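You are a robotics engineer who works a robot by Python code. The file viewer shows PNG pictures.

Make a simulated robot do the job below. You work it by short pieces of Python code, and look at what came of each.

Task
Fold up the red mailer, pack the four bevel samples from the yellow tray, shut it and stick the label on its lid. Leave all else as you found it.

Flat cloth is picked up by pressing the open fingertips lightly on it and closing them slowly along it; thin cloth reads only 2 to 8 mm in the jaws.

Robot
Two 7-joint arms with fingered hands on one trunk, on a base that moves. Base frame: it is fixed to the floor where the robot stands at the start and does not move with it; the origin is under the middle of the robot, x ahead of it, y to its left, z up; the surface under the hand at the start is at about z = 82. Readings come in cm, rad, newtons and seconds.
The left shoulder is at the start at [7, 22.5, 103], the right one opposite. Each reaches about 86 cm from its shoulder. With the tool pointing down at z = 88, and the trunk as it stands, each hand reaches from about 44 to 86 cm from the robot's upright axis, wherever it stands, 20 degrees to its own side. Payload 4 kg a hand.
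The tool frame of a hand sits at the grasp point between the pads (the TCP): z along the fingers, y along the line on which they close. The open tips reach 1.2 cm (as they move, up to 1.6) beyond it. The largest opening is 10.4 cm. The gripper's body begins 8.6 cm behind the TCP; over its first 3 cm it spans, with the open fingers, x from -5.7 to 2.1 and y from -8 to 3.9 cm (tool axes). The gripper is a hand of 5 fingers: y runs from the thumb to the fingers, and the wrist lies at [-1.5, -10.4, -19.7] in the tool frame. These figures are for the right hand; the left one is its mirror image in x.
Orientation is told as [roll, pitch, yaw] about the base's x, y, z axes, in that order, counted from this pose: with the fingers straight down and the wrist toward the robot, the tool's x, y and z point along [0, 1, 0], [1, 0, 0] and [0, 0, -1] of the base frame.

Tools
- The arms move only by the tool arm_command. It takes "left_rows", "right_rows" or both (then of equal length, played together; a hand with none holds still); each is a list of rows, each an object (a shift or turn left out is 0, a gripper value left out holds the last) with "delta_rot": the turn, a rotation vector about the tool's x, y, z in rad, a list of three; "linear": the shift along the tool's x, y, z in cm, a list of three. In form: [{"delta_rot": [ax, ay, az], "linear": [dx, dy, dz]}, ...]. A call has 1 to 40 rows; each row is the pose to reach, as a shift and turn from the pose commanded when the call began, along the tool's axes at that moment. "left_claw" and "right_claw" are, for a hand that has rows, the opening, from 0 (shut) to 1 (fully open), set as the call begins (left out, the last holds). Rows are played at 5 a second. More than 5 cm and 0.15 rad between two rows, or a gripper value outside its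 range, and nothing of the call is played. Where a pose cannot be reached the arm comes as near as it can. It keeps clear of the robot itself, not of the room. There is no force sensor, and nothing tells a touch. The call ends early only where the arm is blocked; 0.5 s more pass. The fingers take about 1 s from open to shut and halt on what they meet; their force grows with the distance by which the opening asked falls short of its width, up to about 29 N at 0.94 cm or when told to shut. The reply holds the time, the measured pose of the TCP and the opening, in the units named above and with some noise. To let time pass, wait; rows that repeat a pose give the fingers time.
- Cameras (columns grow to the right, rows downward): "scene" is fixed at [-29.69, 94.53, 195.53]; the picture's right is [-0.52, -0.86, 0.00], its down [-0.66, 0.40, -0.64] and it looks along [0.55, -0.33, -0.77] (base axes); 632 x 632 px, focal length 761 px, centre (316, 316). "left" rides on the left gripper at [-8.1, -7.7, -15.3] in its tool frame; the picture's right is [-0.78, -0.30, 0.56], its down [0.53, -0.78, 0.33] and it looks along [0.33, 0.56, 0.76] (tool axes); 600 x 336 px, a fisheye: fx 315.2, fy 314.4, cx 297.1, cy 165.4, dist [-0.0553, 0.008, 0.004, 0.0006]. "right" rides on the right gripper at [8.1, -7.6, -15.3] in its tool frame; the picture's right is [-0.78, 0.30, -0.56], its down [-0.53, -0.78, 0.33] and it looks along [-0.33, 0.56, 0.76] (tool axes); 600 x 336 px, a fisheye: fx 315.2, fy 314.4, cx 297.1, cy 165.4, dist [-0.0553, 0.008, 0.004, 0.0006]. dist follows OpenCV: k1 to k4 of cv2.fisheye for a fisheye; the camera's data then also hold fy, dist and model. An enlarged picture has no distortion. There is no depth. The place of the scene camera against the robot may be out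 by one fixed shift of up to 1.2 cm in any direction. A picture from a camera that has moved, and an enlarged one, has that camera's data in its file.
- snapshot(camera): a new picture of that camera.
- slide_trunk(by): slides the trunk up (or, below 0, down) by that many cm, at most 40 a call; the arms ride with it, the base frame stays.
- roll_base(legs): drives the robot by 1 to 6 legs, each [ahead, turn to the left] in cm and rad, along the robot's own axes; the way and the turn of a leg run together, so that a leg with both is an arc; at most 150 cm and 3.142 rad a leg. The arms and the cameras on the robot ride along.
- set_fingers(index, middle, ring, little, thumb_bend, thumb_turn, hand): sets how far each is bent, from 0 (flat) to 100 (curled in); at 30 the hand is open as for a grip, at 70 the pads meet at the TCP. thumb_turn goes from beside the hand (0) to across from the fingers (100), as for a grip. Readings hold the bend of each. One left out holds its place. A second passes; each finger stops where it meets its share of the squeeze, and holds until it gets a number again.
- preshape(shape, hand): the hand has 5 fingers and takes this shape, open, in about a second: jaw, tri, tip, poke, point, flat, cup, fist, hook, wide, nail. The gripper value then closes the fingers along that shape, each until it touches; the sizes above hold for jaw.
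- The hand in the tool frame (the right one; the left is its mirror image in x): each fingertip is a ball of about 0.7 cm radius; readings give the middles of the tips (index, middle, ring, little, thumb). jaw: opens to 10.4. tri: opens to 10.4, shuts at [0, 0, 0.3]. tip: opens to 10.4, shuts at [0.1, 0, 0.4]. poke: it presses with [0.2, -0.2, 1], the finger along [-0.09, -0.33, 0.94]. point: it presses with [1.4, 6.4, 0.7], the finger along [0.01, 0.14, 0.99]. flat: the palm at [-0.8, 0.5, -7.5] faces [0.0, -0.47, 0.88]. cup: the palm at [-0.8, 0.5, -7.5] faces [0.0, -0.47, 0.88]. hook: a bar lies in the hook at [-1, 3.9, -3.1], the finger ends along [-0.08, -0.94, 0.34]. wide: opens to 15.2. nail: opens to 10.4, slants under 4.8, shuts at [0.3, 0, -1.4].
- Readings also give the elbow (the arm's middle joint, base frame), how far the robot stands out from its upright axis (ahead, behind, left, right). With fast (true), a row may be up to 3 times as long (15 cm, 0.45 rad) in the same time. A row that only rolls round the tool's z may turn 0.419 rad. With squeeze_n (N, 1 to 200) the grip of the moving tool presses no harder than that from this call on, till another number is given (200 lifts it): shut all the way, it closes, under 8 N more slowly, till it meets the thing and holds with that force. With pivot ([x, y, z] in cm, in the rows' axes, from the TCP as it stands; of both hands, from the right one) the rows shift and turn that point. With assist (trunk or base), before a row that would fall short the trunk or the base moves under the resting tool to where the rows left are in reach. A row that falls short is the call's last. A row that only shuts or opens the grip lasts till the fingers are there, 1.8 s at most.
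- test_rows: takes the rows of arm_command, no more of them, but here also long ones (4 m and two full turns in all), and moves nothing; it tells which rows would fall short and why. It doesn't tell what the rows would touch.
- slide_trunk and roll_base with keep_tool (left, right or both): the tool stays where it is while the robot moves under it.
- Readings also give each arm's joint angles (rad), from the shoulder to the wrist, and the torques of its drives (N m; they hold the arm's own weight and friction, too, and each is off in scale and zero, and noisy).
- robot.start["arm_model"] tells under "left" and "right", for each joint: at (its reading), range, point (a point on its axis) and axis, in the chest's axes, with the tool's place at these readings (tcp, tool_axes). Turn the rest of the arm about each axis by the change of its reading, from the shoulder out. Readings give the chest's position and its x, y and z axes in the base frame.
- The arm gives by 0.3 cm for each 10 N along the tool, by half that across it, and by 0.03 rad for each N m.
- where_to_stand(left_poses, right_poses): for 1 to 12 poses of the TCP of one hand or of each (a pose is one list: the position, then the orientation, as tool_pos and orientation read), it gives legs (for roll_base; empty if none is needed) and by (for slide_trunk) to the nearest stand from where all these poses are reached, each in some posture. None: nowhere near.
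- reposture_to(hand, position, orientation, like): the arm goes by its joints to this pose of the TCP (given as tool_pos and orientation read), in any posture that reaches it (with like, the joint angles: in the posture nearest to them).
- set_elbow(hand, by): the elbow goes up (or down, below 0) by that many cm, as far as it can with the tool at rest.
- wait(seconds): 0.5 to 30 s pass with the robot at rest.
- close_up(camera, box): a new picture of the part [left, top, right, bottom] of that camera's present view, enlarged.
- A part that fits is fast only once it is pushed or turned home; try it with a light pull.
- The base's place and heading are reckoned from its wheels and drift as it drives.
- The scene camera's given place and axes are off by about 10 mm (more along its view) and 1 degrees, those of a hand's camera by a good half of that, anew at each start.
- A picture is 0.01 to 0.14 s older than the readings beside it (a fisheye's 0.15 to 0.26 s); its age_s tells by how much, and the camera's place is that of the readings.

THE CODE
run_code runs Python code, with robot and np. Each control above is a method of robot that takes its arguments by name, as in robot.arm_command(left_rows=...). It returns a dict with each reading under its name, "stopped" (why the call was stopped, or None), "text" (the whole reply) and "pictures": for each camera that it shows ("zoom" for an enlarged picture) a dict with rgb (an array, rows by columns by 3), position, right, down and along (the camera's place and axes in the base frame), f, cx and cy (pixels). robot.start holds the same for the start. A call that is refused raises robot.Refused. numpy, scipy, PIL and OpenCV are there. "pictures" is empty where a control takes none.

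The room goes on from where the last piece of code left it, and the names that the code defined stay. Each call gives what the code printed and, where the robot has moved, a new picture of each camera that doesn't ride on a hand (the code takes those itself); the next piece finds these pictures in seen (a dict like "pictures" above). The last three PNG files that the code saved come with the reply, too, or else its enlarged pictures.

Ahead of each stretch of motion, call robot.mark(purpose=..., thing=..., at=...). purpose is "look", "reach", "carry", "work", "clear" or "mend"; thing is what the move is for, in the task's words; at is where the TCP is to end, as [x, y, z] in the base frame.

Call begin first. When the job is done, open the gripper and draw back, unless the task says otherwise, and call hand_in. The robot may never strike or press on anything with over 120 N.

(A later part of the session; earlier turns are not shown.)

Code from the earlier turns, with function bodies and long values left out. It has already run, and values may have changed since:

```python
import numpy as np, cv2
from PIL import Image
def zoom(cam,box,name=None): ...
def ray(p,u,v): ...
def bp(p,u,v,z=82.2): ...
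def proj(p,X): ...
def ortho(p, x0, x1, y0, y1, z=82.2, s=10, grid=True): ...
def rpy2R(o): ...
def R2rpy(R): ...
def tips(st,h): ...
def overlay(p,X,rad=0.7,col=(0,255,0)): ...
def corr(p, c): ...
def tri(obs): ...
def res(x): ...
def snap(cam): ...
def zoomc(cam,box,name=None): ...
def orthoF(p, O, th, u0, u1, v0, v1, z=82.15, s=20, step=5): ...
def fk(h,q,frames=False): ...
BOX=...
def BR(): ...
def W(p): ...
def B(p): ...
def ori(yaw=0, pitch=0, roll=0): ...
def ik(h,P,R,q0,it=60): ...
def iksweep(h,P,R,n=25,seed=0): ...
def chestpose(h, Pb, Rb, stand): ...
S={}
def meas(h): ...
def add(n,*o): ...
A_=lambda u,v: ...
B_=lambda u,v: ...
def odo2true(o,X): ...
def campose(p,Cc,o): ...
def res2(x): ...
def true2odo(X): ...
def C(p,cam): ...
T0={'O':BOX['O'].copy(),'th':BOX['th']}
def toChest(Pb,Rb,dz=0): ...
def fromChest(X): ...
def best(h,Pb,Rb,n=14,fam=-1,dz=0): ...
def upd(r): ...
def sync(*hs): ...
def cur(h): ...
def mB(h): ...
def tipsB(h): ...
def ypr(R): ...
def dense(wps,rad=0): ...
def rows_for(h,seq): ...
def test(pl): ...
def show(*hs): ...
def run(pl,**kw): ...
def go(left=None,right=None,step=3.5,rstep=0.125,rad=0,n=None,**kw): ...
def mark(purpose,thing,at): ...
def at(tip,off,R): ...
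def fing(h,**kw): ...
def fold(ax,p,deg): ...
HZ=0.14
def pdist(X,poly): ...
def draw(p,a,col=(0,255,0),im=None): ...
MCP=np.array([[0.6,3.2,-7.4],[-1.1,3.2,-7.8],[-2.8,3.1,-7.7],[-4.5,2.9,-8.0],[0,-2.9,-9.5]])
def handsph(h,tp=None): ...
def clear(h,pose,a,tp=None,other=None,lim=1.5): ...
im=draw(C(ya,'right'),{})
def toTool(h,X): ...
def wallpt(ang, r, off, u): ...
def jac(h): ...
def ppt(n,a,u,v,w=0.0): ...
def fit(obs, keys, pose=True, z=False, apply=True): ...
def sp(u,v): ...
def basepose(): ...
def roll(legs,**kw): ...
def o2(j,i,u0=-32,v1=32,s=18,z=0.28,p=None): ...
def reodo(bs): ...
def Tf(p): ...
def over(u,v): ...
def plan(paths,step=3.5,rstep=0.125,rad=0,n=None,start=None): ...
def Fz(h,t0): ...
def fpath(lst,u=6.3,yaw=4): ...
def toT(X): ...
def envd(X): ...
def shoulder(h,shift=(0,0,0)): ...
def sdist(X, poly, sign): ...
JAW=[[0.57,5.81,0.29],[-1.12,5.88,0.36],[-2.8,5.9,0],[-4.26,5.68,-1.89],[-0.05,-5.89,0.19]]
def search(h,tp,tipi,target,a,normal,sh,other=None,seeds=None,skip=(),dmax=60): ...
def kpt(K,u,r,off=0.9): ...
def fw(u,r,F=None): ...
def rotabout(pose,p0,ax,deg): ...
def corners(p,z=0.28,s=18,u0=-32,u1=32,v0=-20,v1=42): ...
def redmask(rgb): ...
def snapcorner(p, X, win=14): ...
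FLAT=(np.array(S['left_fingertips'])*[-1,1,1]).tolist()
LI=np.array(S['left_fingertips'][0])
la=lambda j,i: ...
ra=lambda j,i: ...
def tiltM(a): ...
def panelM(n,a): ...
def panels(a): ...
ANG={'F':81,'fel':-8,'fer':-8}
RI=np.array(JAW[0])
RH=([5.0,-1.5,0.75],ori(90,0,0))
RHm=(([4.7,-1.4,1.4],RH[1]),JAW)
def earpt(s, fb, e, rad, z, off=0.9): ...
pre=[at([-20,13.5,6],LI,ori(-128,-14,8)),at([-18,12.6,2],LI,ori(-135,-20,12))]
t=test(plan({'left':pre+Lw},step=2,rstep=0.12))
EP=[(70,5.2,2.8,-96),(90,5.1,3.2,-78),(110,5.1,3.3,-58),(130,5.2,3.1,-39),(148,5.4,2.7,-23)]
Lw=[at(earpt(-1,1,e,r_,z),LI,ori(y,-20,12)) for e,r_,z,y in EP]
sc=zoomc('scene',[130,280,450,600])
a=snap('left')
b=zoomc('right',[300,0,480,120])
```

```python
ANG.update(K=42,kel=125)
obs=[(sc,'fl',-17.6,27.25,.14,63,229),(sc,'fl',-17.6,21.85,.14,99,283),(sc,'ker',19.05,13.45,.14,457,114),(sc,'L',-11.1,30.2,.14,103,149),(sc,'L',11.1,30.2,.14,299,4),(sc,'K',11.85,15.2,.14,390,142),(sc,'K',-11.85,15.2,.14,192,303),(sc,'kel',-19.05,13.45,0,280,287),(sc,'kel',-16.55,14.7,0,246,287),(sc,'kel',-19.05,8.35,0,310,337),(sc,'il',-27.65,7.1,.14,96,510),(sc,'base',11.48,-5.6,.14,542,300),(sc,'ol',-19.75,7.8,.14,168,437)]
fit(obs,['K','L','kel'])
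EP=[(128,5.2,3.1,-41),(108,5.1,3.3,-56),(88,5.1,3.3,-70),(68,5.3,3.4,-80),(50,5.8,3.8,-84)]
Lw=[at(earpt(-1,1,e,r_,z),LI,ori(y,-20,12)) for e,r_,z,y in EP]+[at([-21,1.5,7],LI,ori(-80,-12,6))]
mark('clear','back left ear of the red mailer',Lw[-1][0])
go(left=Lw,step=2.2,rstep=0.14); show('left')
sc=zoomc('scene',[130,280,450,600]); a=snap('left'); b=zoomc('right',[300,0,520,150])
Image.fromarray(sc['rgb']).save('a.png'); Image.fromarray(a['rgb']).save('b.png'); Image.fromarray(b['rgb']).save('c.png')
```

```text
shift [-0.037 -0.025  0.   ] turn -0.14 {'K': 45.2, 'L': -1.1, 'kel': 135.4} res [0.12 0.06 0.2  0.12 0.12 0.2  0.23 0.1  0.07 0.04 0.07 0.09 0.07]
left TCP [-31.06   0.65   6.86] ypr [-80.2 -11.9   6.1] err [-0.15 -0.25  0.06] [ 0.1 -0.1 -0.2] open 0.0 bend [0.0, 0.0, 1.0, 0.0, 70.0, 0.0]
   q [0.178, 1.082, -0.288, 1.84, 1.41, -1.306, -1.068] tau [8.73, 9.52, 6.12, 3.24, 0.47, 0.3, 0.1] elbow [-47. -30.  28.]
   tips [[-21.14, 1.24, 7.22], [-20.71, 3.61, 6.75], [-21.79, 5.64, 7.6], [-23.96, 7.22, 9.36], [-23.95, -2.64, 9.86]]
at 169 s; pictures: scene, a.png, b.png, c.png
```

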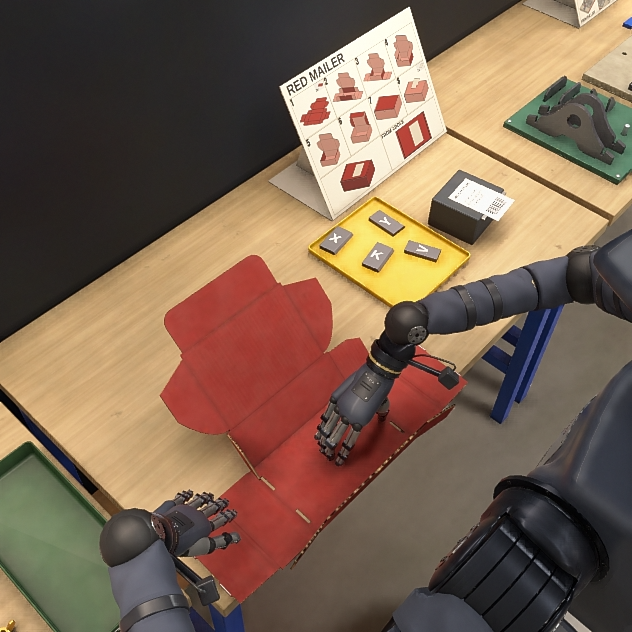

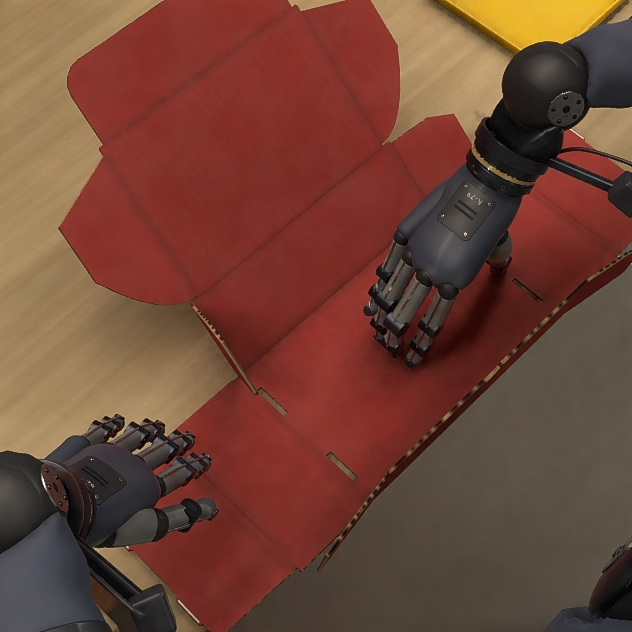

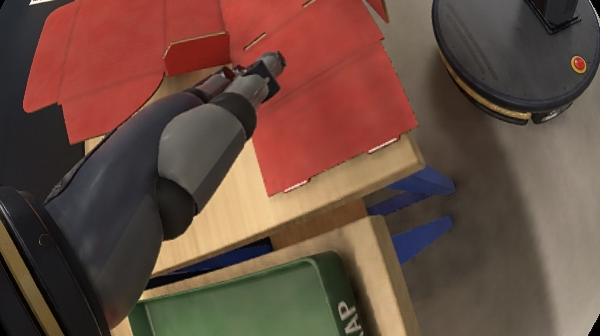

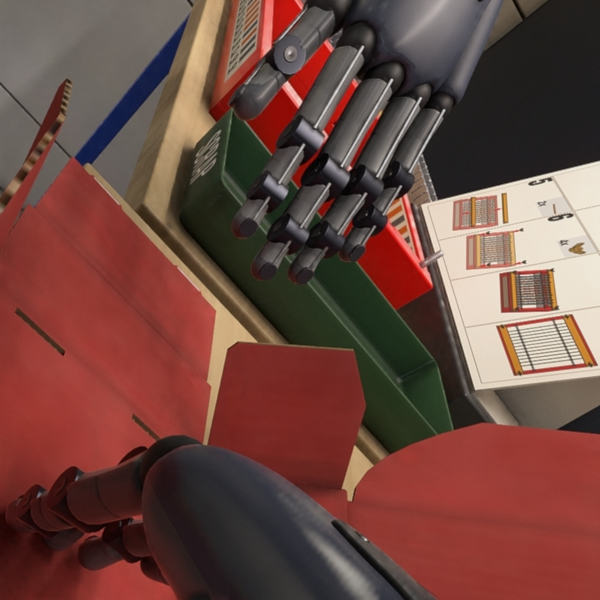

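```python
ANG.update(K=43,kel=80)
obs=[(sc,'fl',-17.6,27.25,.14,59,229),(sc,'fl',-17.6,21.85,.14,96,283),(sc,'ker',19.05,13.45,.14,455,114),(sc,'L',-11.1,30.2,.14,99,149),(sc,'L',11.1,30.2,.14,295,6),(sc,'K',11.85,15.2,.14,390,141),(sc,'K',-11.85,15.2,.14,191,303),(sc,'kel',-19.05,8.35,0,254,393),(b,'kel',-19.05,13.45,.14,354,351),(b,'kel',-16.55,14.7,.14,365,407),(b,'kel',-19.05,8.35,.14,238,343),(sc,'base',11.48,-5.6,.14,542,300),(sc,'ol',-19.75,7.8,.14,177,427),(sc,'F',-11.85,-15.2,0,377,490),(sc,'F',11.85,-15.2,0,566,297),(sc,'fel',-19.05,-13.45,0,332,545),(b,'il',-27.65,7.1,.14,216,313),(b,'il',-27.65,-7.1,.14,73,159),(a,'il',-27.65,7.1,.14,269,196),(a,'il',-27.65,-7.1,.14,418,126)]
obs=[o for o in obs if o[1]!='ol']
fit(obs,['K','L','kel','F','fel'])
J5=[[0.6,3.3,0.45],[-1.1,3.35,0.45],[-2.7,3.4,0.1],[-4.25,3.55,-1.15],[0,-3.3,0.37]]; T5=np.array(J5[4])
EP=[(-10,5.7,1.5,-20),(5,5.7,1.5,-24),(25,5.7,1.5,-33),(45,5.6,1.6,-44),(70,5.5,1.8,-58),(95,5.5,1.9,-70),(118,5.5,1.9,-80),(140,5.5,1.8,-86)]
Lw=[at(earpt(-1,-1,e,r_,z),T5,ori(y,24,0)) for e,r_,z,y in EP]
for (e,r_,z,y),p in zip(EP,Lw): print(e,clear('left',p,{**ANG,'F':88,'fel':e},tp=J5,other=(mB('right'),None),lim=1.0),[round(b_[0],2) for b_ in best('left',*p,n=2)[:1]])
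```

```text
shift [-0.282 -0.015  0.   ] turn -0.23 {'K': 44.7, 'L': -2.1, 'kel': 74.7, 'F': 78.2, 'fel': -7.6} res [0.09 0.06 0.1  0.21 0.16 0.2  0.28 0.28 0.16 0.24 0.16 0.36 1.29 2.   1.06 0.21 0.15 0.64 0.49]
-10 [('fel', 'thumbT', 0.0)] [np.float64(0.21)]
5 [('fel', 'thumbT', 0.0), ('ol', 'thumbT', 0.5)] [np.float64(0.25)]
25 [('fel', 'thumbT', 0.0), ('ol', 'thumbT', 0.5), ('table', 'thumbT', 0.9)] [np.float64(0.33)]
45 [('fel', 'thumbT', 0.0), ('kel', 'ringT', 0.5), ('ol', 'thumbT', 0.6), ('table', 'thumbT', 0.9)] [np.float64(0.42)]
70 [('fel', 'thumbT', 0.0), ('kel', 'littleT', 0.6), ('ol', 'thumbT', 0.8)] [np.float64(0.53)]
95 [('base', 'thumbT', 0.9), ('fel', 'thumbT', 0.1), ('ol', 'thumbT', 0.9)] [np.float64(0.61)]
118 [('base', 'thumbT', 0.9), ('fel', 'thumbT', 0.1), ('other index', 'indexT', 2.2)] [np.float64(0.67)]
140 [('base', 'thumbT', 0.8), ('fel', 'thumbT', 0.1), ('other index', 'middleT', 0.4)] [np.float64(0.68)]
at 169 s; pictures: none, as the robot has not moved
```

```python
ANG.update(F=81,fel=-8)
obs=[o for o in obs if o[1] not in('F','fel')]
fit(obs,['K','L','kel'])
Image.fromarray(np.hstack([draw(sc,ANG)[:600,:600],draw(b,ANG)])).save('a.png')
J3=[[0.6,2.5,0.45],[-1.1,2.55,0.45],[-2.7,2.6,0.1],[-4.25,2.8,-1.15],[0,-2.55,0.37]]; T3=np.array(J3[4])
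EP=[(-12,5.7,1.5,-24),(5,5.7,1.5,-28),(25,5.7,1.5,-38),(45,5.6,1.6,-50),(70,5.5,1.8,-62),(95,5.5,1.9,-72),(118,5.5,1.9,-80),(142,5.5,1.8,-85)]
Lw=[at(earpt(-1,-1,e,r_,z),T3,ori(y,24,0)) for e,r_,z,y in EP]
pre=[at([-21,-7,11],T3,ori(-55,10,0)),at([-18.5,-11,7],T3,ori(-28,22,0)),at([-17.6,-11,2],T3,ori(-24,24,0))]
pl=plan({'left':pre},step=3,rad=1.5)
for p in pl['left']: print((p[0]+p[1]@T3).round(1),clear('left',p,ANG,tp=J3,lim=1.0))
for (e,r_,z,y),p in zip(EP,Lw): print(e,clear('left',p,{**ANG,'F':88,'fel':e},tp=J3,other=(mB('right'),None),lim=1.0))
print(test(plan({'left':pre+Lw},step=2.5)))
```

```text
shift [ 0.353 -0.004  0.   ] turn 0.4 {'K': 43.9, 'L': -2.8, 'kel': 71.7} res [0.11 0.15 0.18 0.16 0.02 0.11 0.27 0.27 0.19 0.22 0.18 0.02 0.06 0.11 0.33 0.12]
[-32.7   0.    7.2] []
[-30.9  -1.1   7.8] []
[-28.6  -2.5   8.6] []
[-26.2  -4.    9.3] []
[-23.7  -5.4  10.1] []
[-21.4  -6.8  10.8] []
[-20.5  -7.9  10.2] []
[-20.   -8.8   9.2] []
[-19.4  -9.7   8.3] []
[-18.8 -10.6   7.4] [('fel', 'thumbT', 1.0)]
[-18.2 -11.    5.1] [('fel', 'thumbT', 0.8)]
[-17.8 -11.    3. ] [('fel', 'indexT', 1.0)]
[-17.6 -11.    2. ] [('fel', 'indexT', 0.9)]
-12 [('fel', 'thumbT', 0.0)]
5 [('fel', 'thumbT', 0.0), ('ol', 'thumbT', 0.5)]
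25 [('fel', 'thumbT', 0.0), ('ol', 'thumbT', 0.5), ('table', 'thumbT', 0.9)]
45 [('fel', 'thumbT', 0.0), ('ol', 'thumbT', 0.6), ('table', 'thumbT', 0.9)]
70 [('fel', 'thumbT', 0.0), ('kel', 'littleT', 0.4), ('ol', 'thumbT', 0.8)]
95 [('base', 'thumbT', 0.9), ('fel', 'thumbT', 0.1), ('ol', 'thumbT', 0.9)]
118 [('base', 'thumbT', 0.9), ('fel', 'thumbT', 0.1), ('other index', 'indexT', 3.0)]
142 [('base', 'thumbT', 0.8), ('fel', 'thumbT', 0.1), ('other indexT', 'middleT', 1.2)]
every row is in reach
left fingertips at the last pose, as now bent (base frame): [[20.0, 55.1, 91.4], [22.4, 54.9, 91.3], [24.1, 56.6, 91.3], [25.3, 59.6, 91.6], [15.5, 58.3, 91.7]]
at 169 s; pictures: scene, a.png
```

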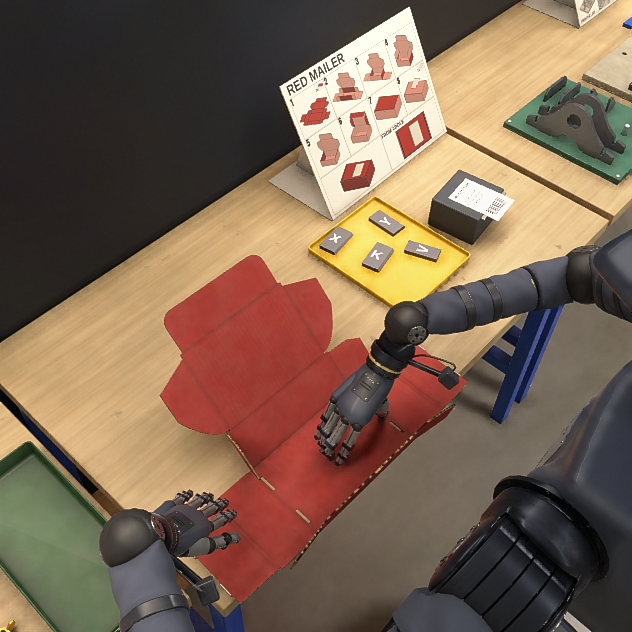

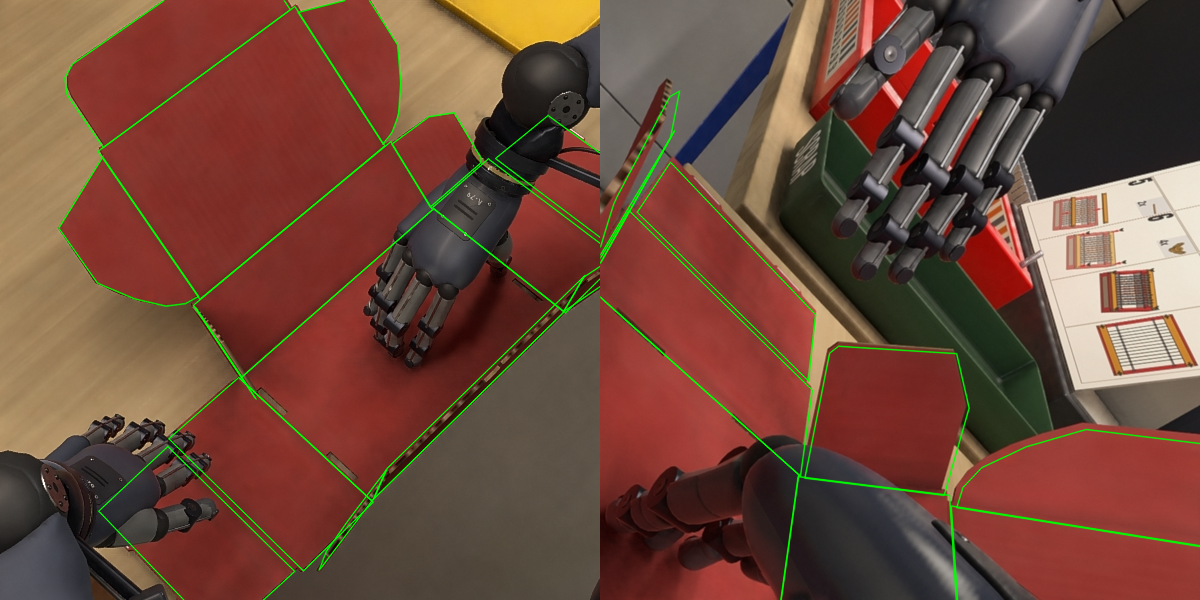

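```python
mark('reach','front left ear of the red mailer',pre[-1][0])
upd(robot.preshape(shape='jaw',hand='left'))
pre=[at([-22,-7,11.5],T3,ori(-55,10,0)),at([-18.7,-11.6,8],T3,ori(-28,22,0)),at([-17.6,-11.2,2],T3,ori(-24,24,0))]
go(left=pre,step=3,rad=1.5,left_claw=0.36); print(S['left_fingertips'])
T3=np.array(S['left_fingertips'][4])
Lw=[at(earpt(-1,-1,e,r_,z),T3,ori(y,24,0)) for e,r_,z,y in EP]
mark('work','fold the front left ear of the red mailer',Lw[-1][0])
go(left=Lw[:4],step=1.1,rstep=0.1); show('left')
a=snap('left'); b=zoomc('right',[280,0,500,150])
Image.fromarray(a['rgb']).save('b.png'); Image.fromarray(b['rgb']).save('c.png')
```

```text
[[-0.59, 2.54, 0.38], [1.11, 2.64, 0.37], [2.66, 2.67, 0.02], [4.32, 2.81, -1.2], [-0.04, -2.54, 0.32]]
left TCP [-14.75  -3.18   2.88] ypr [-50.   24.2   0.1] err [-0.   -0.29 -0.05] [ 0.2 -0.1  0. ] open 3.6 bend [56.0, 56.0, 55.0, 56.0, 57.0, 100.0]
   q [-0.323, 0.904, -0.248, 2.061, 1.377, -0.456, -0.773] tau [4.53, 6.46, 4.42, 5.71, 0.4, 0.81, 0.06] elbow [-44. -40.  23.]
   tips [[-12.47, -2.04, 3.57], [-13.5, -0.69, 3.62], [-14.58, 0.43, 3.96], [-15.94, 1.46, 5.13], [-16.52, -4.59, 1.56]]
at 177 s; pictures: scene, b.png, c.png
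```

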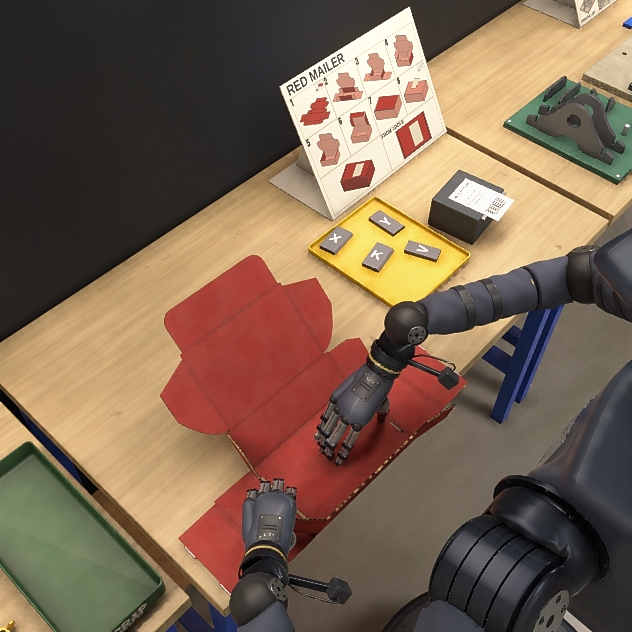

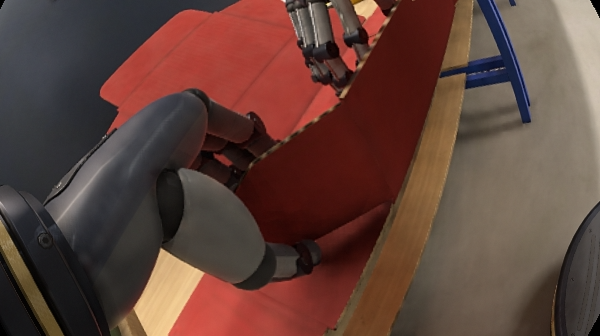

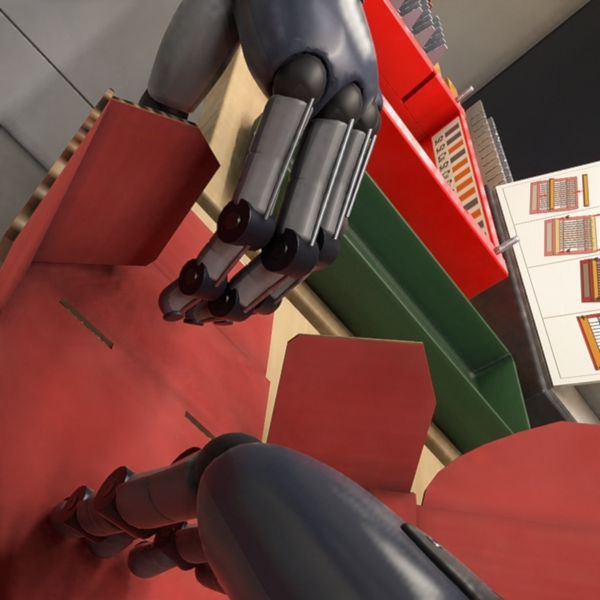

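```python
EP=[(70,5.5,1.9,-68),(95,5.5,1.9,-76),(118,5.5,1.9,-81),(135,5.5,1.8,-84),(148,5.4,1.8,-84)]
Lw=[at(earpt(-1,-1,e,r_,z),T3,ori(y,24,0)) for e,r_,z,y in EP]
for (e,r_,z,y),p in zip(EP,Lw): print(e,clear('left',p,{**ANG,'F':84,'fel':e},other=(mB('right'),None),lim=1.0))
go(left=Lw,step=1.5,rstep=0.12); show('left')
sc=zoomc('scene',[170,330,450,610]); b=zoomc('right',[240,0,460,150]); a=snap('left')
Image.fromarray(np.hstack([sc['rgb'][:600],draw(b,{**ANG,'fel':145})])).save('a.png')
Image.fromarray(draw(a,{**ANG,'fel':145})).save('b.png')
```

```text
70 [('fel', 'thumbT', 0.1), ('ol', 'thumbT', 0.9)]
95 [('base', 'thumbT', 1.0), ('fel', 'thumbT', 0.2), ('ol', 'thumbT', 0.9)]
118 [('base', 'thumbT', 0.9), ('fel', 'thumbT', 0.3), ('other index', 'indexT', 2.9)]
135 [('base', 'thumbT', 0.8), ('fel', 'thumbT', 0.3), ('other index', 'indexT', 1.6)]
148 [('base', 'thumbT', 0.8), ('fel', 'thumbT', 0.3), ('other index', 'middleT', 0.8)]
left TCP [-5.54 -4.3   3.46] ypr [-83.9  24.2   0.3] err [-0.01 -0.54  0.33] [ 0.3 -0.1  0.1] open 3.67 bend [56.0, 56.0, 57.0, 56.0, 56.0, 100.0]
   q [0.119, 0.752, -0.534, 1.885, 1.639, -0.942, -1.175] tau [6.72, 4.71, 3.92, 5.95, 1.08, 0.38, 0.04] elbow [-40. -31.  19.]
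   tips [[-3.02, -4.63, 4.15], [-3.11, -2.93, 4.21], [-3.49, -1.34, 4.5], [-3.93, 0.21, 5.73], [-7.8, -4.47, 2.14]]
at 183 s; pictures: scene, a.png, b.png
```

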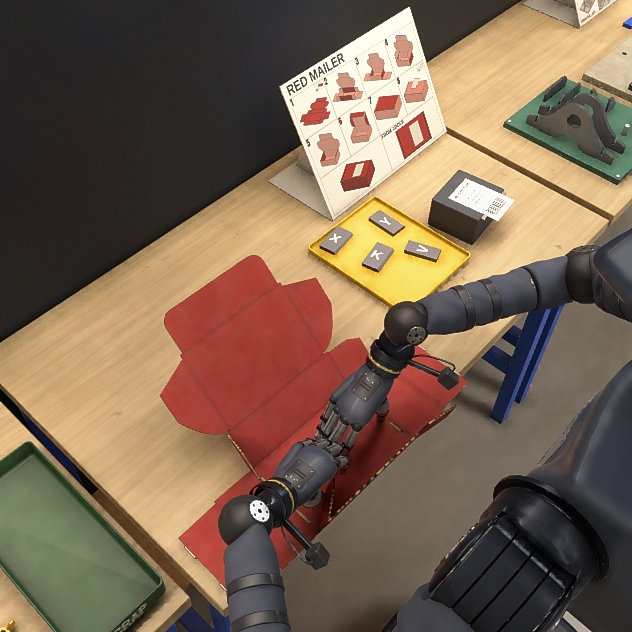

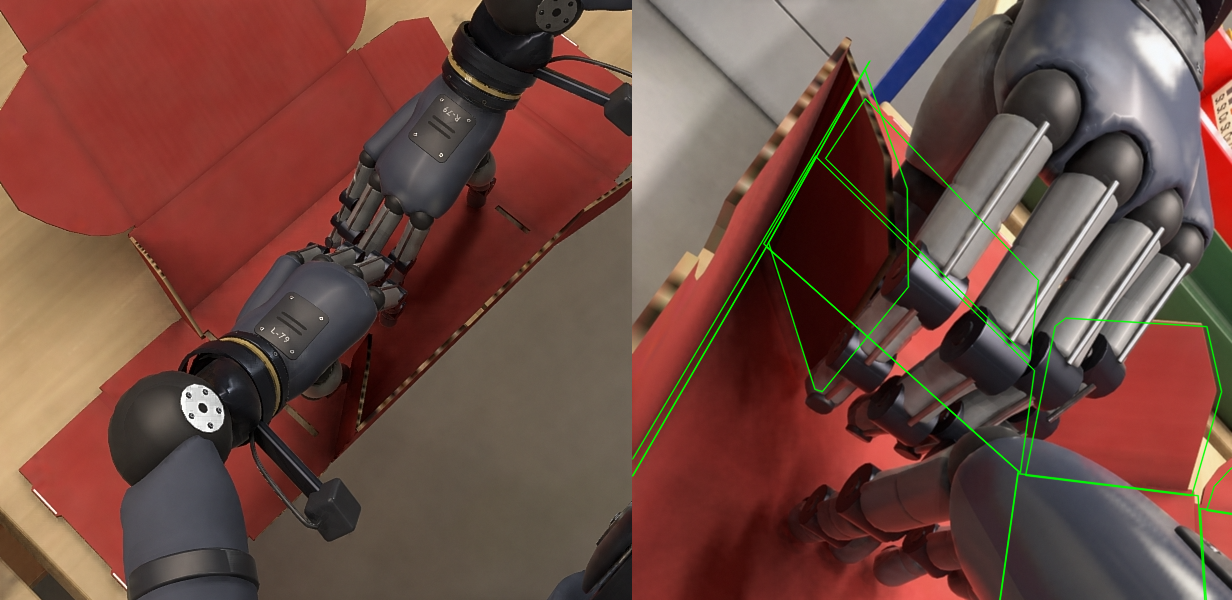

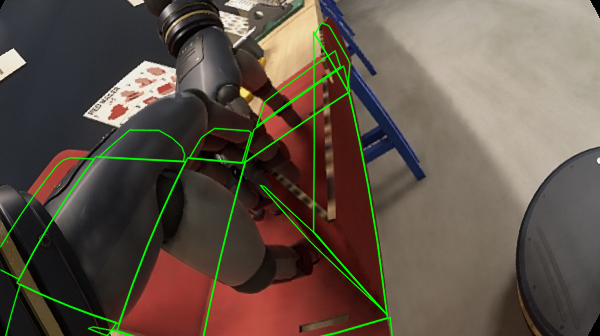

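```python
EP=[(130,5.5,1.9,-84),(105,5.5,2.0,-82),(80,5.3,2.2,-78)]
Lw=[at(earpt(-1,-1,e,r_,z),T3,ori(y,24,0)) for e,r_,z,y in EP]+[at([-14.6,-3.2,3.5],T3,ori(-77,22,0)),at([-15.5,-4,10],T3,ori(-72,22,0)),at([-24,-9,11],T3,ori(-50,30,0))]
mark('clear','front left ear of the red mailer',Lw[-1][0])
go(left=Lw,step=2.4,rad=0.8); show('left')
r=robot.snapshot(camera='left'); print([k for k in r.keys()])
for i in range(3): r=robot.snapshot(camera='left'); print(r.get('left_tool_pos'),r.get('left_orientation'),r.get('time_s'))
sc=zoomc('scene',[130,300,462,632]); b=zoomc('right',[250,0,480,150]); a=snap('left')
Image.fromarray(sc['rgb']).save('a.png'); Image.fromarray(b['rgb']).save('b.png'); Image.fromarray(a['rgb']).save('c.png')
```

```text
left TCP [-22.46  -8.13  12.54] ypr [-50.2  30.1  -0.2] err [-0.   -0.47 -0.01] [-0.1 -0.2 -0.2] open 3.73 bend [56.0, 56.0, 56.0, 56.0, 56.0, 100.0]
   q [-0.857, 0.902, 0.459, 2.227, 1.963, -0.637, -1.187] tau [0.53, 6.41, 5.26, 4.49, 0.66, 0.39, 0.05] elbow [-45. -49.  29.]
   tips [[-20.25, -7.05, 13.49], [-21.28, -5.69, 13.54], [-22.55, -4.56, 13.83], [-23.83, -3.63, 14.97], [-24.11, -9.6, 10.98]]
['stopped', 'text', 'taken', 'pictures']
None None None
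None None None
None None None
at 188 s; pictures: scene, a.png, b.png, c.png
```

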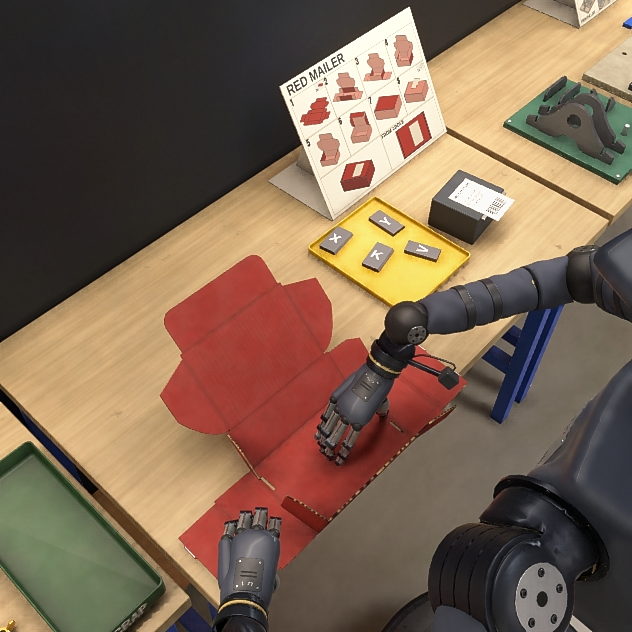

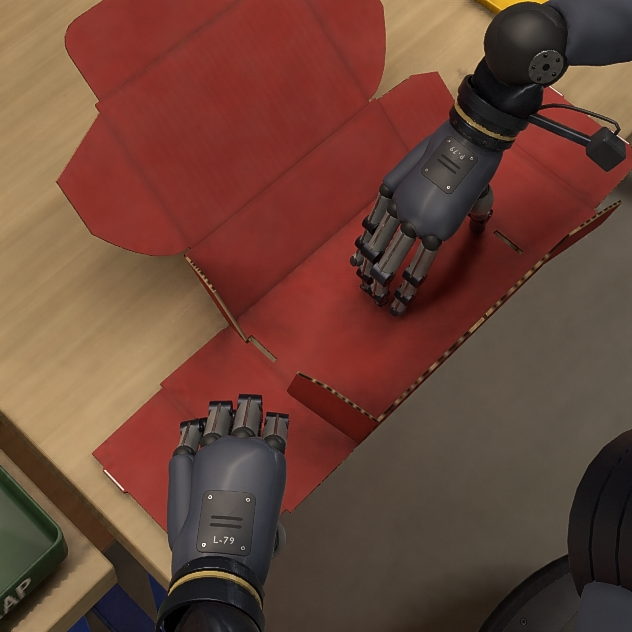

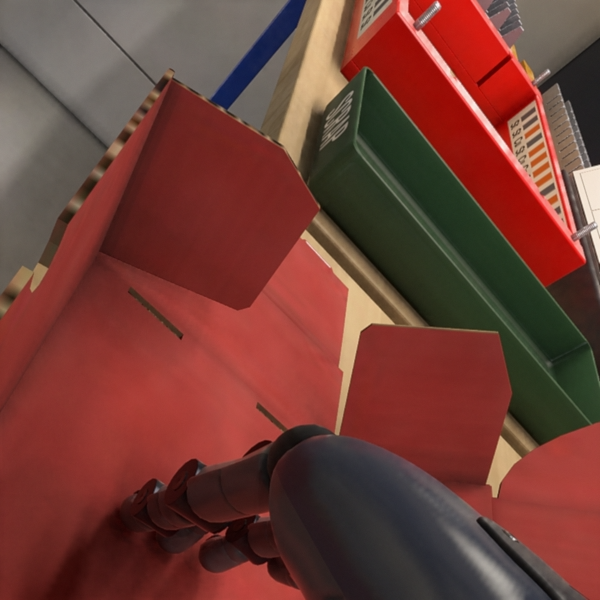

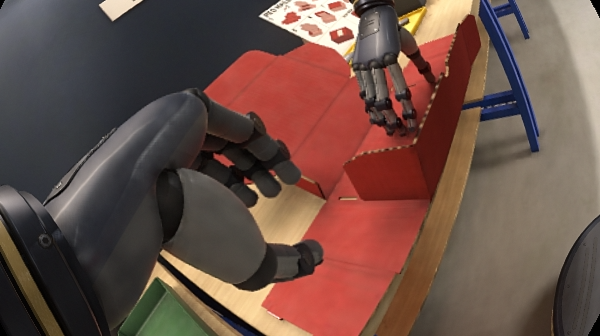

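```python
import inspect
sync('left')
show('left','right')
print(ANG); print(BOX)
print(JAW); print(FLAT); print(J3); print(LI,RI)
```

```text
left TCP [-22.46  -8.13  12.54] ypr [-50.2  30.1  -0.2] err [0. 0. 0.] [0. 0. 0.] open 3.73 bend [56.0, 56.0, 56.0, 56.0, 56.0, 100.0]
   q [-0.857, 0.902, 0.459, 2.227, 1.963, -0.637, -1.187] tau [0.53, 6.41, 5.26, 4.49, 0.66, 0.39, 0.05] elbow [-45. -49.  29.]
   tips [[-20.25, -7.05, 13.49], [-21.28, -5.69, 13.54], [-22.55, -4.56, 13.83], [-23.83, -3.63, 14.97], [-24.11, -9.6, 10.98]]
right TCP [ 4.87 -1.52  1.44] ypr [90.   1.  -0.6] err [-0.1  -0.06  0.69] [0.6 1.  0. ] open 9.25 bend [31.0, 30.0, 30.0, 30.0, 38.0, 97.0]
   q [0.801, 0.546, -1.29, 1.752, 1.253, -0.949, -0.586] tau [10.4, 1.56, 2.15, 1.31, -0.41, -0.4, 0.03] elbow [ 42. -16.  23.]
   tips [[-0.83, -2.13, 1.26], [-1.03, -0.45, 1.35], [-1.07, 1.28, 1.58], [-0.75, 2.78, 3.48], [10.36, -1.6, 1.13]]
{'F': 81, 'fel': -8, 'fer': np.float64(-8.92404174081371), 'K': np.float64(43.93495107864379), 'pit': 0, 'rol': 0, 'L': np.float64(-2.781769724566368), 'fl': np.float64(7.177524731847752), 'kel': np.float64(71.68639633699894), 'ker': np.float64(0.2297616218145561), 'fr': np.float64(3.190309718806756)}
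{'O': array([23.419, 58.11 , 81.85 ]), 'th': np.float64(0.2774593233633268)}
[[0.57, 5.81, 0.29], [-1.12, 5.88, 0.36], [-2.8, 5.9, 0], [-4.26, 5.68, -1.89], [-0.05, -5.89, 0.19]]
[[1.1, 9.59, -2.36], [-0.99, 10.6, -1.95], [-3.23, 9.83, -2.31], [-5.49, 7.55, -3.56], [4.02, 5.6, -4.72]]
[[0.6, 2.5, 0.45], [-1.1, 2.55, 0.45], [-2.7, 2.6, 0.1], [-4.25, 2.8, -1.15], [0, -2.55, 0.37]]
[-1.1   9.59 -2.36] [0.57 5.81 0.29]
at 188 s; pictures: none, as the robot has not moved
```

```python
from PIL import Image
ANG['fel']=80; ANG['F']=79
ps=snap('scene')
c=proj(ps,W([0,0,3])); print(c)
pz=zoomc('scene',[int(c[0]-110),int(c[1]-110),int(c[0]+110),int(c[1]+110)])
im=draw(pz,ANG); print(type(im))
def sv(x,n):
    if isinstance(x,np.ndarray): Image.fromarray(x).save(n)
    else: x.save(n)
sv(im,'a.png')
pl_=snap('left'); sv(draw(pl_,ANG),'b.png')
pr_=snap('right'); sv(draw(pr_,ANG),'c.png')
```

```text
[[335.444 445.72 ]]
Traceback (most recent call last):
  File "code86", line 6, in <module>
    pz=zoomc('scene',[int(c[0]-110),int(c[1]-110),int(c[0]+110),int(c[1]+110)])
                      ~~~^^^^^^^^^^
TypeError: only length-1 arrays can be converted to Python scalars
at 188 s; pictures: none, as the robot has not moved
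```

```python
def sv(x,n):
    if isinstance(x,np.ndarray): Image.fromarray(x).save(n)
    else: x.save(n)
c=proj(ps,W([0,0,3]))[0]
pz=zoomc('scene',[int(c[0]-110),int(c[1]-110),int(c[0]+110),int(c[1]+110)])
im=draw(pz,ANG); print(type(im))
sv(im,'a.png')
pl_=snap('left'); sv(draw(pl_,ANG),'b.png')
pr_=snap('right'); sv(draw(pr_,ANG),'c.png')
```

```text
<class 'numpy.ndarray'>
at 188 s; pictures: a.png, b.png, c.png
```

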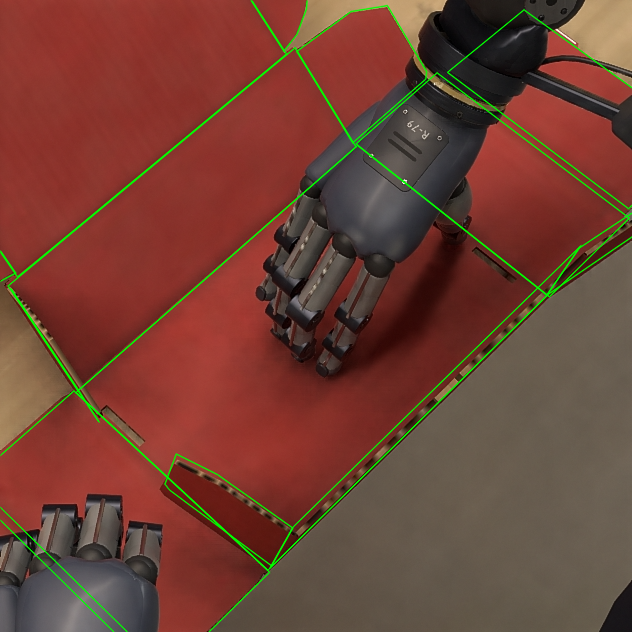

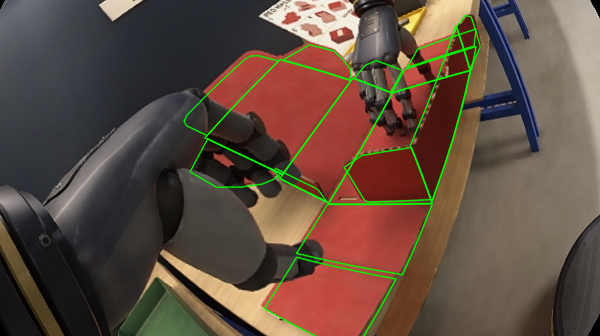

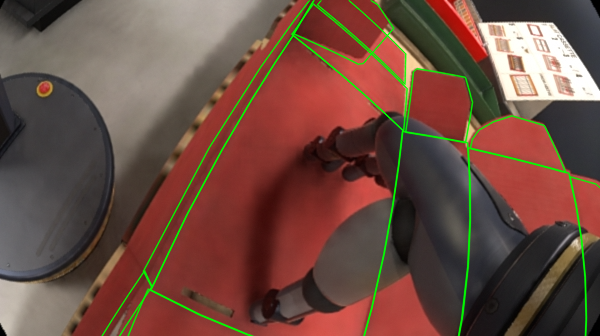

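```python
sv(ps['rgb'],'a.png')
pz2=zoomc('scene',[170,330,470,630]); sv(pz2['rgb'],'b.png')
pz3=zoomc('left',[250,110,450,300]); sv(draw(pz3,ANG),'c.png')
```

```text
at 188 s; pictures: a.png, b.png, c.png
```

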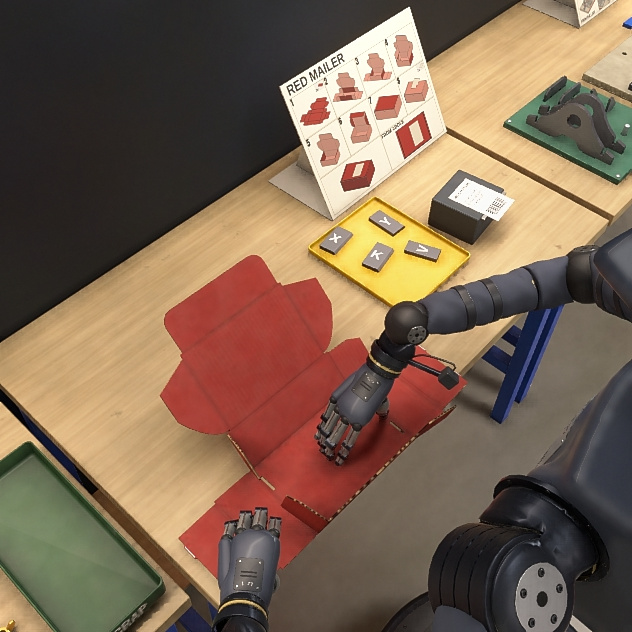

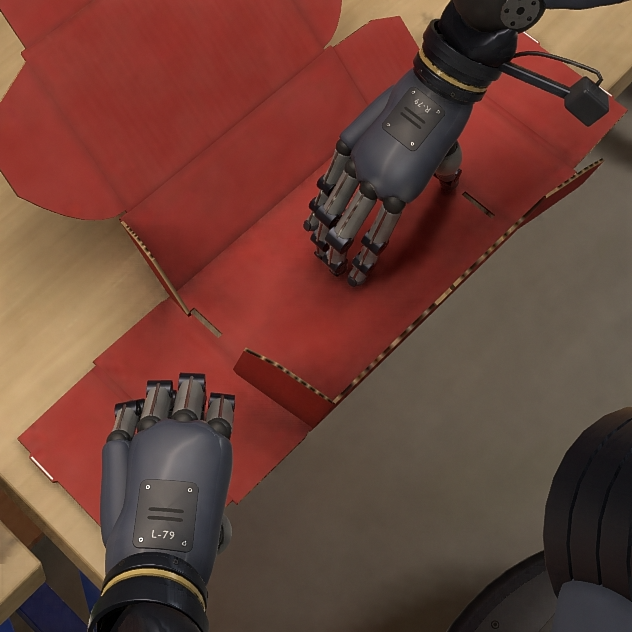

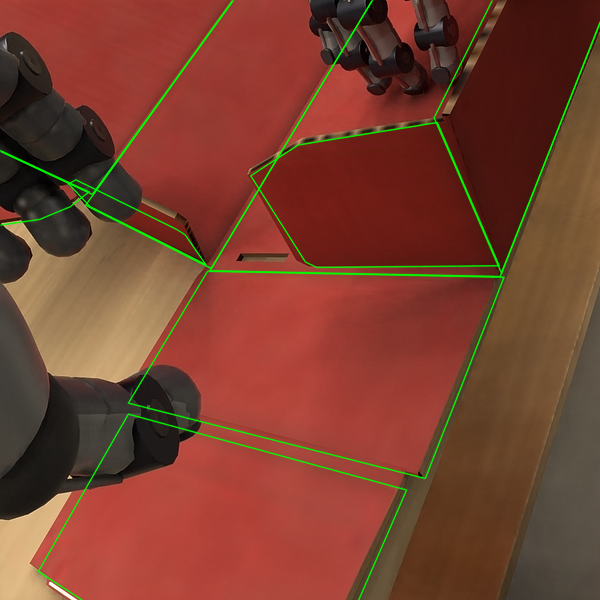

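```python
print(MCP,HZ)
LJ=np.array(JAW[0])*[-1,1,1]
for yw,pt in[(0,60),(0,50),(-10,55),(-20,55),(-10,45)]:
    P=at([-25,-6.55,-1.1],LJ,ori(yw,pt,0))
    b=best('left',*P)
    print(yw,pt,P[0].round(1),clear('left',P,ANG,tp=JAW),[(round(x[0],2),x[1].round(2),x[2].round(0)) for x in b[:1]])
for v in(-3,-2,-1):
  for yw in(90,100,80):
    P=(np.array([-9.6,v,1.35]),ori(yw,0,0));print(v,yw,clear('right',P,ANG,tp=JAW,lim=0.8))
```

```text
[[ 0.6  3.2 -7.4]
 [-1.1  3.2 -7.8]
 [-2.8  3.1 -7.7]
 [-4.5  2.9 -8. ]
 [ 0.  -2.9 -9.5]] 0.14
0 60 [-25.6  -9.7  -6. ] [('il', 'indexT', -0.1), ('table', 'middleT', 0.1)] [(np.float64(0.43), array([-0.3 ,  0.83, -1.01,  1.51, -1.85, -1.36,  2.57]), array([-42., -41.,  21.]))]
0 50 [-25.6 -10.5  -5.4] [('il', 'indexT', -0.3), ('table', 'middleT', 0.1)] [(np.float64(0.56), array([-0.29,  0.97, -1.08,  1.71, -1.65, -1.27,  2.44]), array([-45., -40.,  24.]))]
-10 55 [-26.2 -10.   -5.7] [('il', 'indexT', -0.2), ('table', 'ringT', -0.3)] [(np.float64(0.36), array([-0.62, -0.  ,  0.41,  1.56,  2.5 , -0.87, -2.41]), array([-19., -53.,  15.]))]
-20 55 [-26.8  -9.7  -5.7] [('il', 'indexT', -0.2), ('table', 'ringT', -0.7)] [(np.float64(0.43), array([-0.54,  0.02,  0.53,  1.49,  2.27, -1.06, -2.2 ]), array([-21., -51.,  14.]))]
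-10 45 [-26.3 -10.7  -5. ] [('il', 'indexT', -0.4), ('table', 'ringT', -0.3)] [(np.float64(0.46), array([-0.29,  1.1 , -1.07,  1.76, -1.71, -1.11,  2.54]), array([-47., -39.,  27.]))]
-3 90 [('base', 'thumbT', 0.2), ('fel', 'middle', -0.6), ('ol', 'middleT', 0.0), ('table', 'middleT', 0.3)]
-3 100 [('base', 'thumbT', 0.2), ('fel', 'index', -0.6), ('ol', 'middleT', 0.0), ('table', 'middleT', 0.3)]
-3 80 [('base', 'thumbT', 0.2), ('fel', 'middle', -0.6), ('kel', 'little', 0.2), ('ol', 'middleT', 0.0), ('table', 'middleT', 0.3)]
-2 90 [('base', 'thumbT', 0.2), ('fel', 'index', -0.5), ('kel', 'little', 0.2), ('ol', 'middleT', 0.0), ('table', 'middleT', 0.3)]
-2 100 [('base', 'thumbT', 0.2), ('fel', 'index', -0.7), ('ol', 'middleT', 0.0), ('table', 'middleT', 0.3)]
-2 80 [('base', 'thumbT', 0.2), ('fel', 'index', -0.4), ('kel', 'little', -0.8), ('ol', 'middleT', 0.0), ('table', 'middleT', 0.3)]
-1 90 [('base', 'thumbT', 0.2), ('fel', 'index', -0.4), ('kel', 'little', -0.3), ('ol', 'middleT', 0.0), ('table', 'middleT', 0.3)]
-1 100 [('base', 'thumbT', 0.2), ('fel', 'index', -0.6), ('kel', 'little', 0.6), ('ol', 'middleT', 0.0), ('table', 'middleT', 0.3)]
-1 80 [('base', 'thumbT', 0.2), ('fel', 'index', -0.0), ('kel', 'little', -1.0), ('ol', 'middleT', 0.0), ('table', 'middleT', 0.3)]
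at 188 s; pictures: none, as the robot has not moved
```

```python
LM=np.array(FLAT[1])*[-1,1,1]
R1=ori(-8,25,0)
wps=[at([-25,-10.5,5],LM,ori(-20,26,0)),at([-25.5,-9.2,-1.4],LM,R1)]
pl=plan({'left':wps},rad=3)
print(test(pl)[:400])
print([clear('left',p,ANG,tp=FLAT,lim=1.0) for p in pl['left']])
mark('reach','red mailer left side wall',wps[-1][0])
upd(robot.preshape(shape='flat',hand='left'))
run(pl); show('left')
p1=snap('left'); im=draw(p1,ANG)
import cv2
def tedge(p,im,col=(0,255,255)):
    for z in (0,):
        us=np.linspace(-28.8,40,80); X=np.array([Tf([u,-13.38+0.017*u,z]) for u in us])
    return X
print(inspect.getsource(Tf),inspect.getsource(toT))
sv(im,'a.png')
c=proj(p1,W([-24,-6.5,0]))[0];print(c)
pz=zoomc('left',[int(c[0]-70),int(c[1]-70),int(c[0]+70),int(c[1]+70)]);sv(draw(pz,ANG),'b.png')
```

```text
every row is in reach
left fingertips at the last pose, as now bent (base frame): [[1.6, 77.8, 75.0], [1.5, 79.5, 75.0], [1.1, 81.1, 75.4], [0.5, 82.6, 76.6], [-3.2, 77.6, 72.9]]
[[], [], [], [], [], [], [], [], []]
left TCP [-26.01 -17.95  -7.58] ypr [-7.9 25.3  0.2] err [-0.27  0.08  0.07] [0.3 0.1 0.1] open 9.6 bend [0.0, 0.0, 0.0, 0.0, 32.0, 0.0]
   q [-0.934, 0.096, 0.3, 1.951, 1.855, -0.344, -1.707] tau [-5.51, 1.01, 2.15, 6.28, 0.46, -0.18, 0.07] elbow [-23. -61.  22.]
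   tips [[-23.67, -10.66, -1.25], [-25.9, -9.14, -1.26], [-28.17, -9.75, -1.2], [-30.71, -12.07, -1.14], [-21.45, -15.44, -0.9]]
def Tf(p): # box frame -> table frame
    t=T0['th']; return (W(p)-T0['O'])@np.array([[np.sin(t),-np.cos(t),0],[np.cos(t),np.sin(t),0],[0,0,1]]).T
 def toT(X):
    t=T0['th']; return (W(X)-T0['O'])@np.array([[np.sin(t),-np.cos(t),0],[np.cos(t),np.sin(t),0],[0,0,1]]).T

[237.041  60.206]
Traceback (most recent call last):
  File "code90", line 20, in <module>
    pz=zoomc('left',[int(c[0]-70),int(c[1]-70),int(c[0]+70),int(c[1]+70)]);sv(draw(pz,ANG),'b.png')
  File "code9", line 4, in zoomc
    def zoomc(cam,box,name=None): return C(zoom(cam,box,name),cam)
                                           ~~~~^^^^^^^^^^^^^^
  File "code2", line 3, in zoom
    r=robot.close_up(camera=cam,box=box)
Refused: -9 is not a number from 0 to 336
at 192 s; pictures: scene, a.png
```

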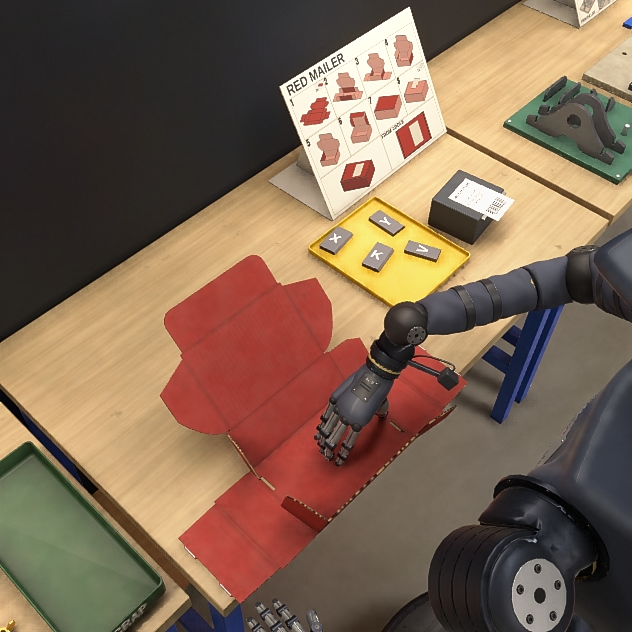

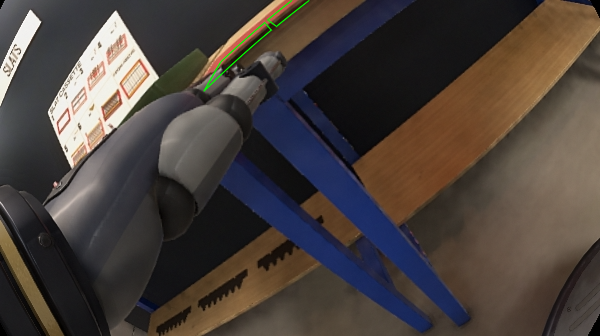

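```python
def fromT(X):
    t=T0['th'];M=np.array([[np.sin(t),-np.cos(t),0],[np.cos(t),np.sin(t),0],[0,0,1]]); return B(np.asarray(X,float)@M+T0['O'])
def drawT(p,im,col=(0,255,255)):
    im=np.ascontiguousarray(im);X=np.array([fromT([u,-13.38+0.017*u,0]) for u in np.linspace(-28.8,40,60)]);px=proj(p,W(X))
    for x,y in px:
        if abs(x)<2000 and abs(y)<2000: cv2.circle(im,(int(round(x)),int(round(y))),1,col,-1)
    return im
print(fromT([-24,-13.38-0.41,0]))
ps=snap('scene');c=proj(ps,W([-22,-6.5,0]))[0]
pz=zoomc('scene',[int(c[0]-55),522,int(c[0]+55),632]);sv(drawT(pz,draw(pz,ANG)),'a.png')
pz2=zoomc('left',[190,0,320,130]);sv(drawT(pz2,draw(pz2,ANG)),'b.png')
```

```text
[-25.522  -5.649   0.   ]
at 192 s; pictures: a.png, b.png
```

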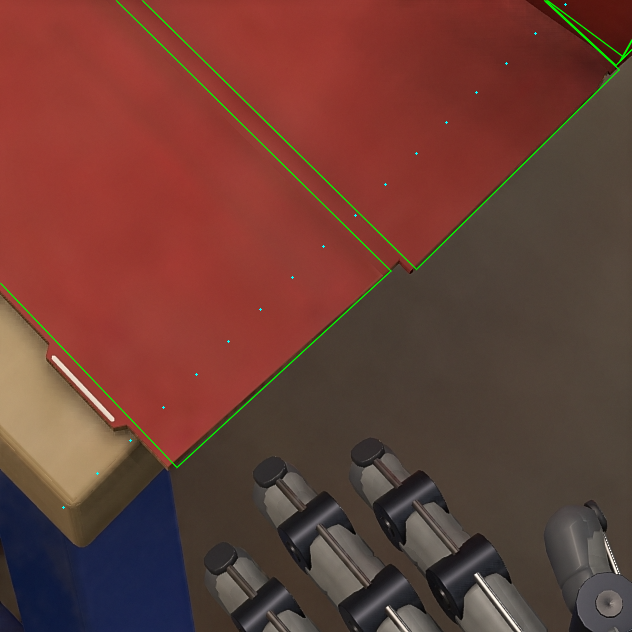

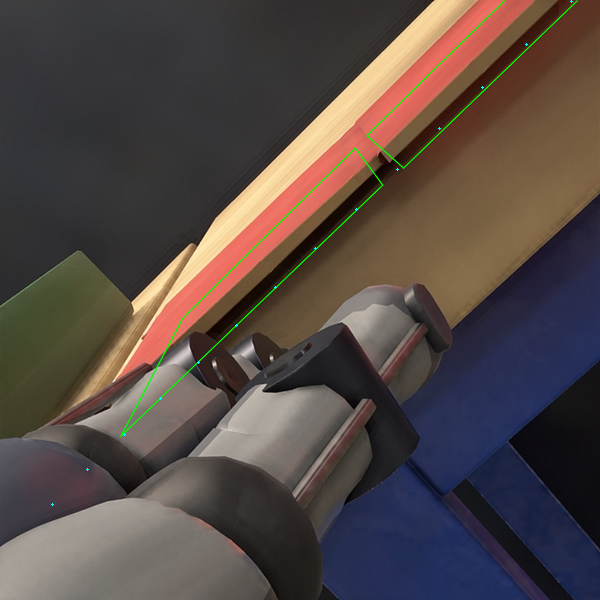

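```python
wps=[at([-25.5,-6.7,-1.3],LM,R1),at([-25.5,-6.65,1.0],LM,R1),at([-25.3,-4.4,2.8],LM,ori(-8,25,4)),at([-25.2,-4.0,3.7],LM,ori(-8,25,6))]
pl=plan({'left':wps},step=1.0)
mark('work','red mailer left side wall',wps[-1][0])
run(pl); show('left','right')
ANG['ol']=20
ps=snap('scene');c=proj(ps,W([-13,0,3]))[0]
pz=zoomc('scene',[int(c[0]-100),int(c[1]-100),int(c[0]+100),int(c[1]+100)]);sv(draw(pz,ANG),'a.png')
pr_=snap('right'); sv(draw(pr_,ANG),'c.png')
pl_=snap('left'); sv(draw(pl_,ANG),'b.png')
```

```text
left TCP [-26.2  -12.56  -2.47] ypr [-7.5 25.   6.2] err [-0.11  0.18  0.15] [-0.   0.2  0.5] open 0.0 bend [0.0, 0.0, 0.0, 0.0, 32.0, 0.0]
   q [-0.937, 0.757, -0.093, 2.147, 2.054, 0.401, -1.574] tau [-1.51, 4.42, 2.83, 6.98, -0.43, 0.05, 0.06] elbow [-41. -53.  27.]
   tips [[-23.46, -5.19, 3.57], [-25.5, -3.9, 3.7], [-27.74, -4.42, 4.17], [-30.24, -6.76, 4.47], [-20.99, -10.07, 3.72]]
right TCP [ 4.74 -1.47  1.42] ypr [89.9  1.3 -0.6] err [-0.23 -0.01  0.67] [ 0.6  1.3 -0. ] open 10.29 bend [31.0, 30.0, 30.0, 30.0, 30.0, 97.0]
   q [0.801, 0.548, -1.288, 1.754, 1.253, -0.946, -0.585] tau [9.01, 2.27, 1.59, 1.61, -0.11, -0.68, -0.04] elbow [ 43. -16.  23.]
   tips [[-0.97, -2.07, 1.27], [-1.15, -0.29, 1.16], [-1.2, 1.33, 1.59], [-0.87, 2.83, 3.49], [10.75, -1.47, 1.09]]
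at 195 s; pictures: scene, a.png, c.png, b.png
```

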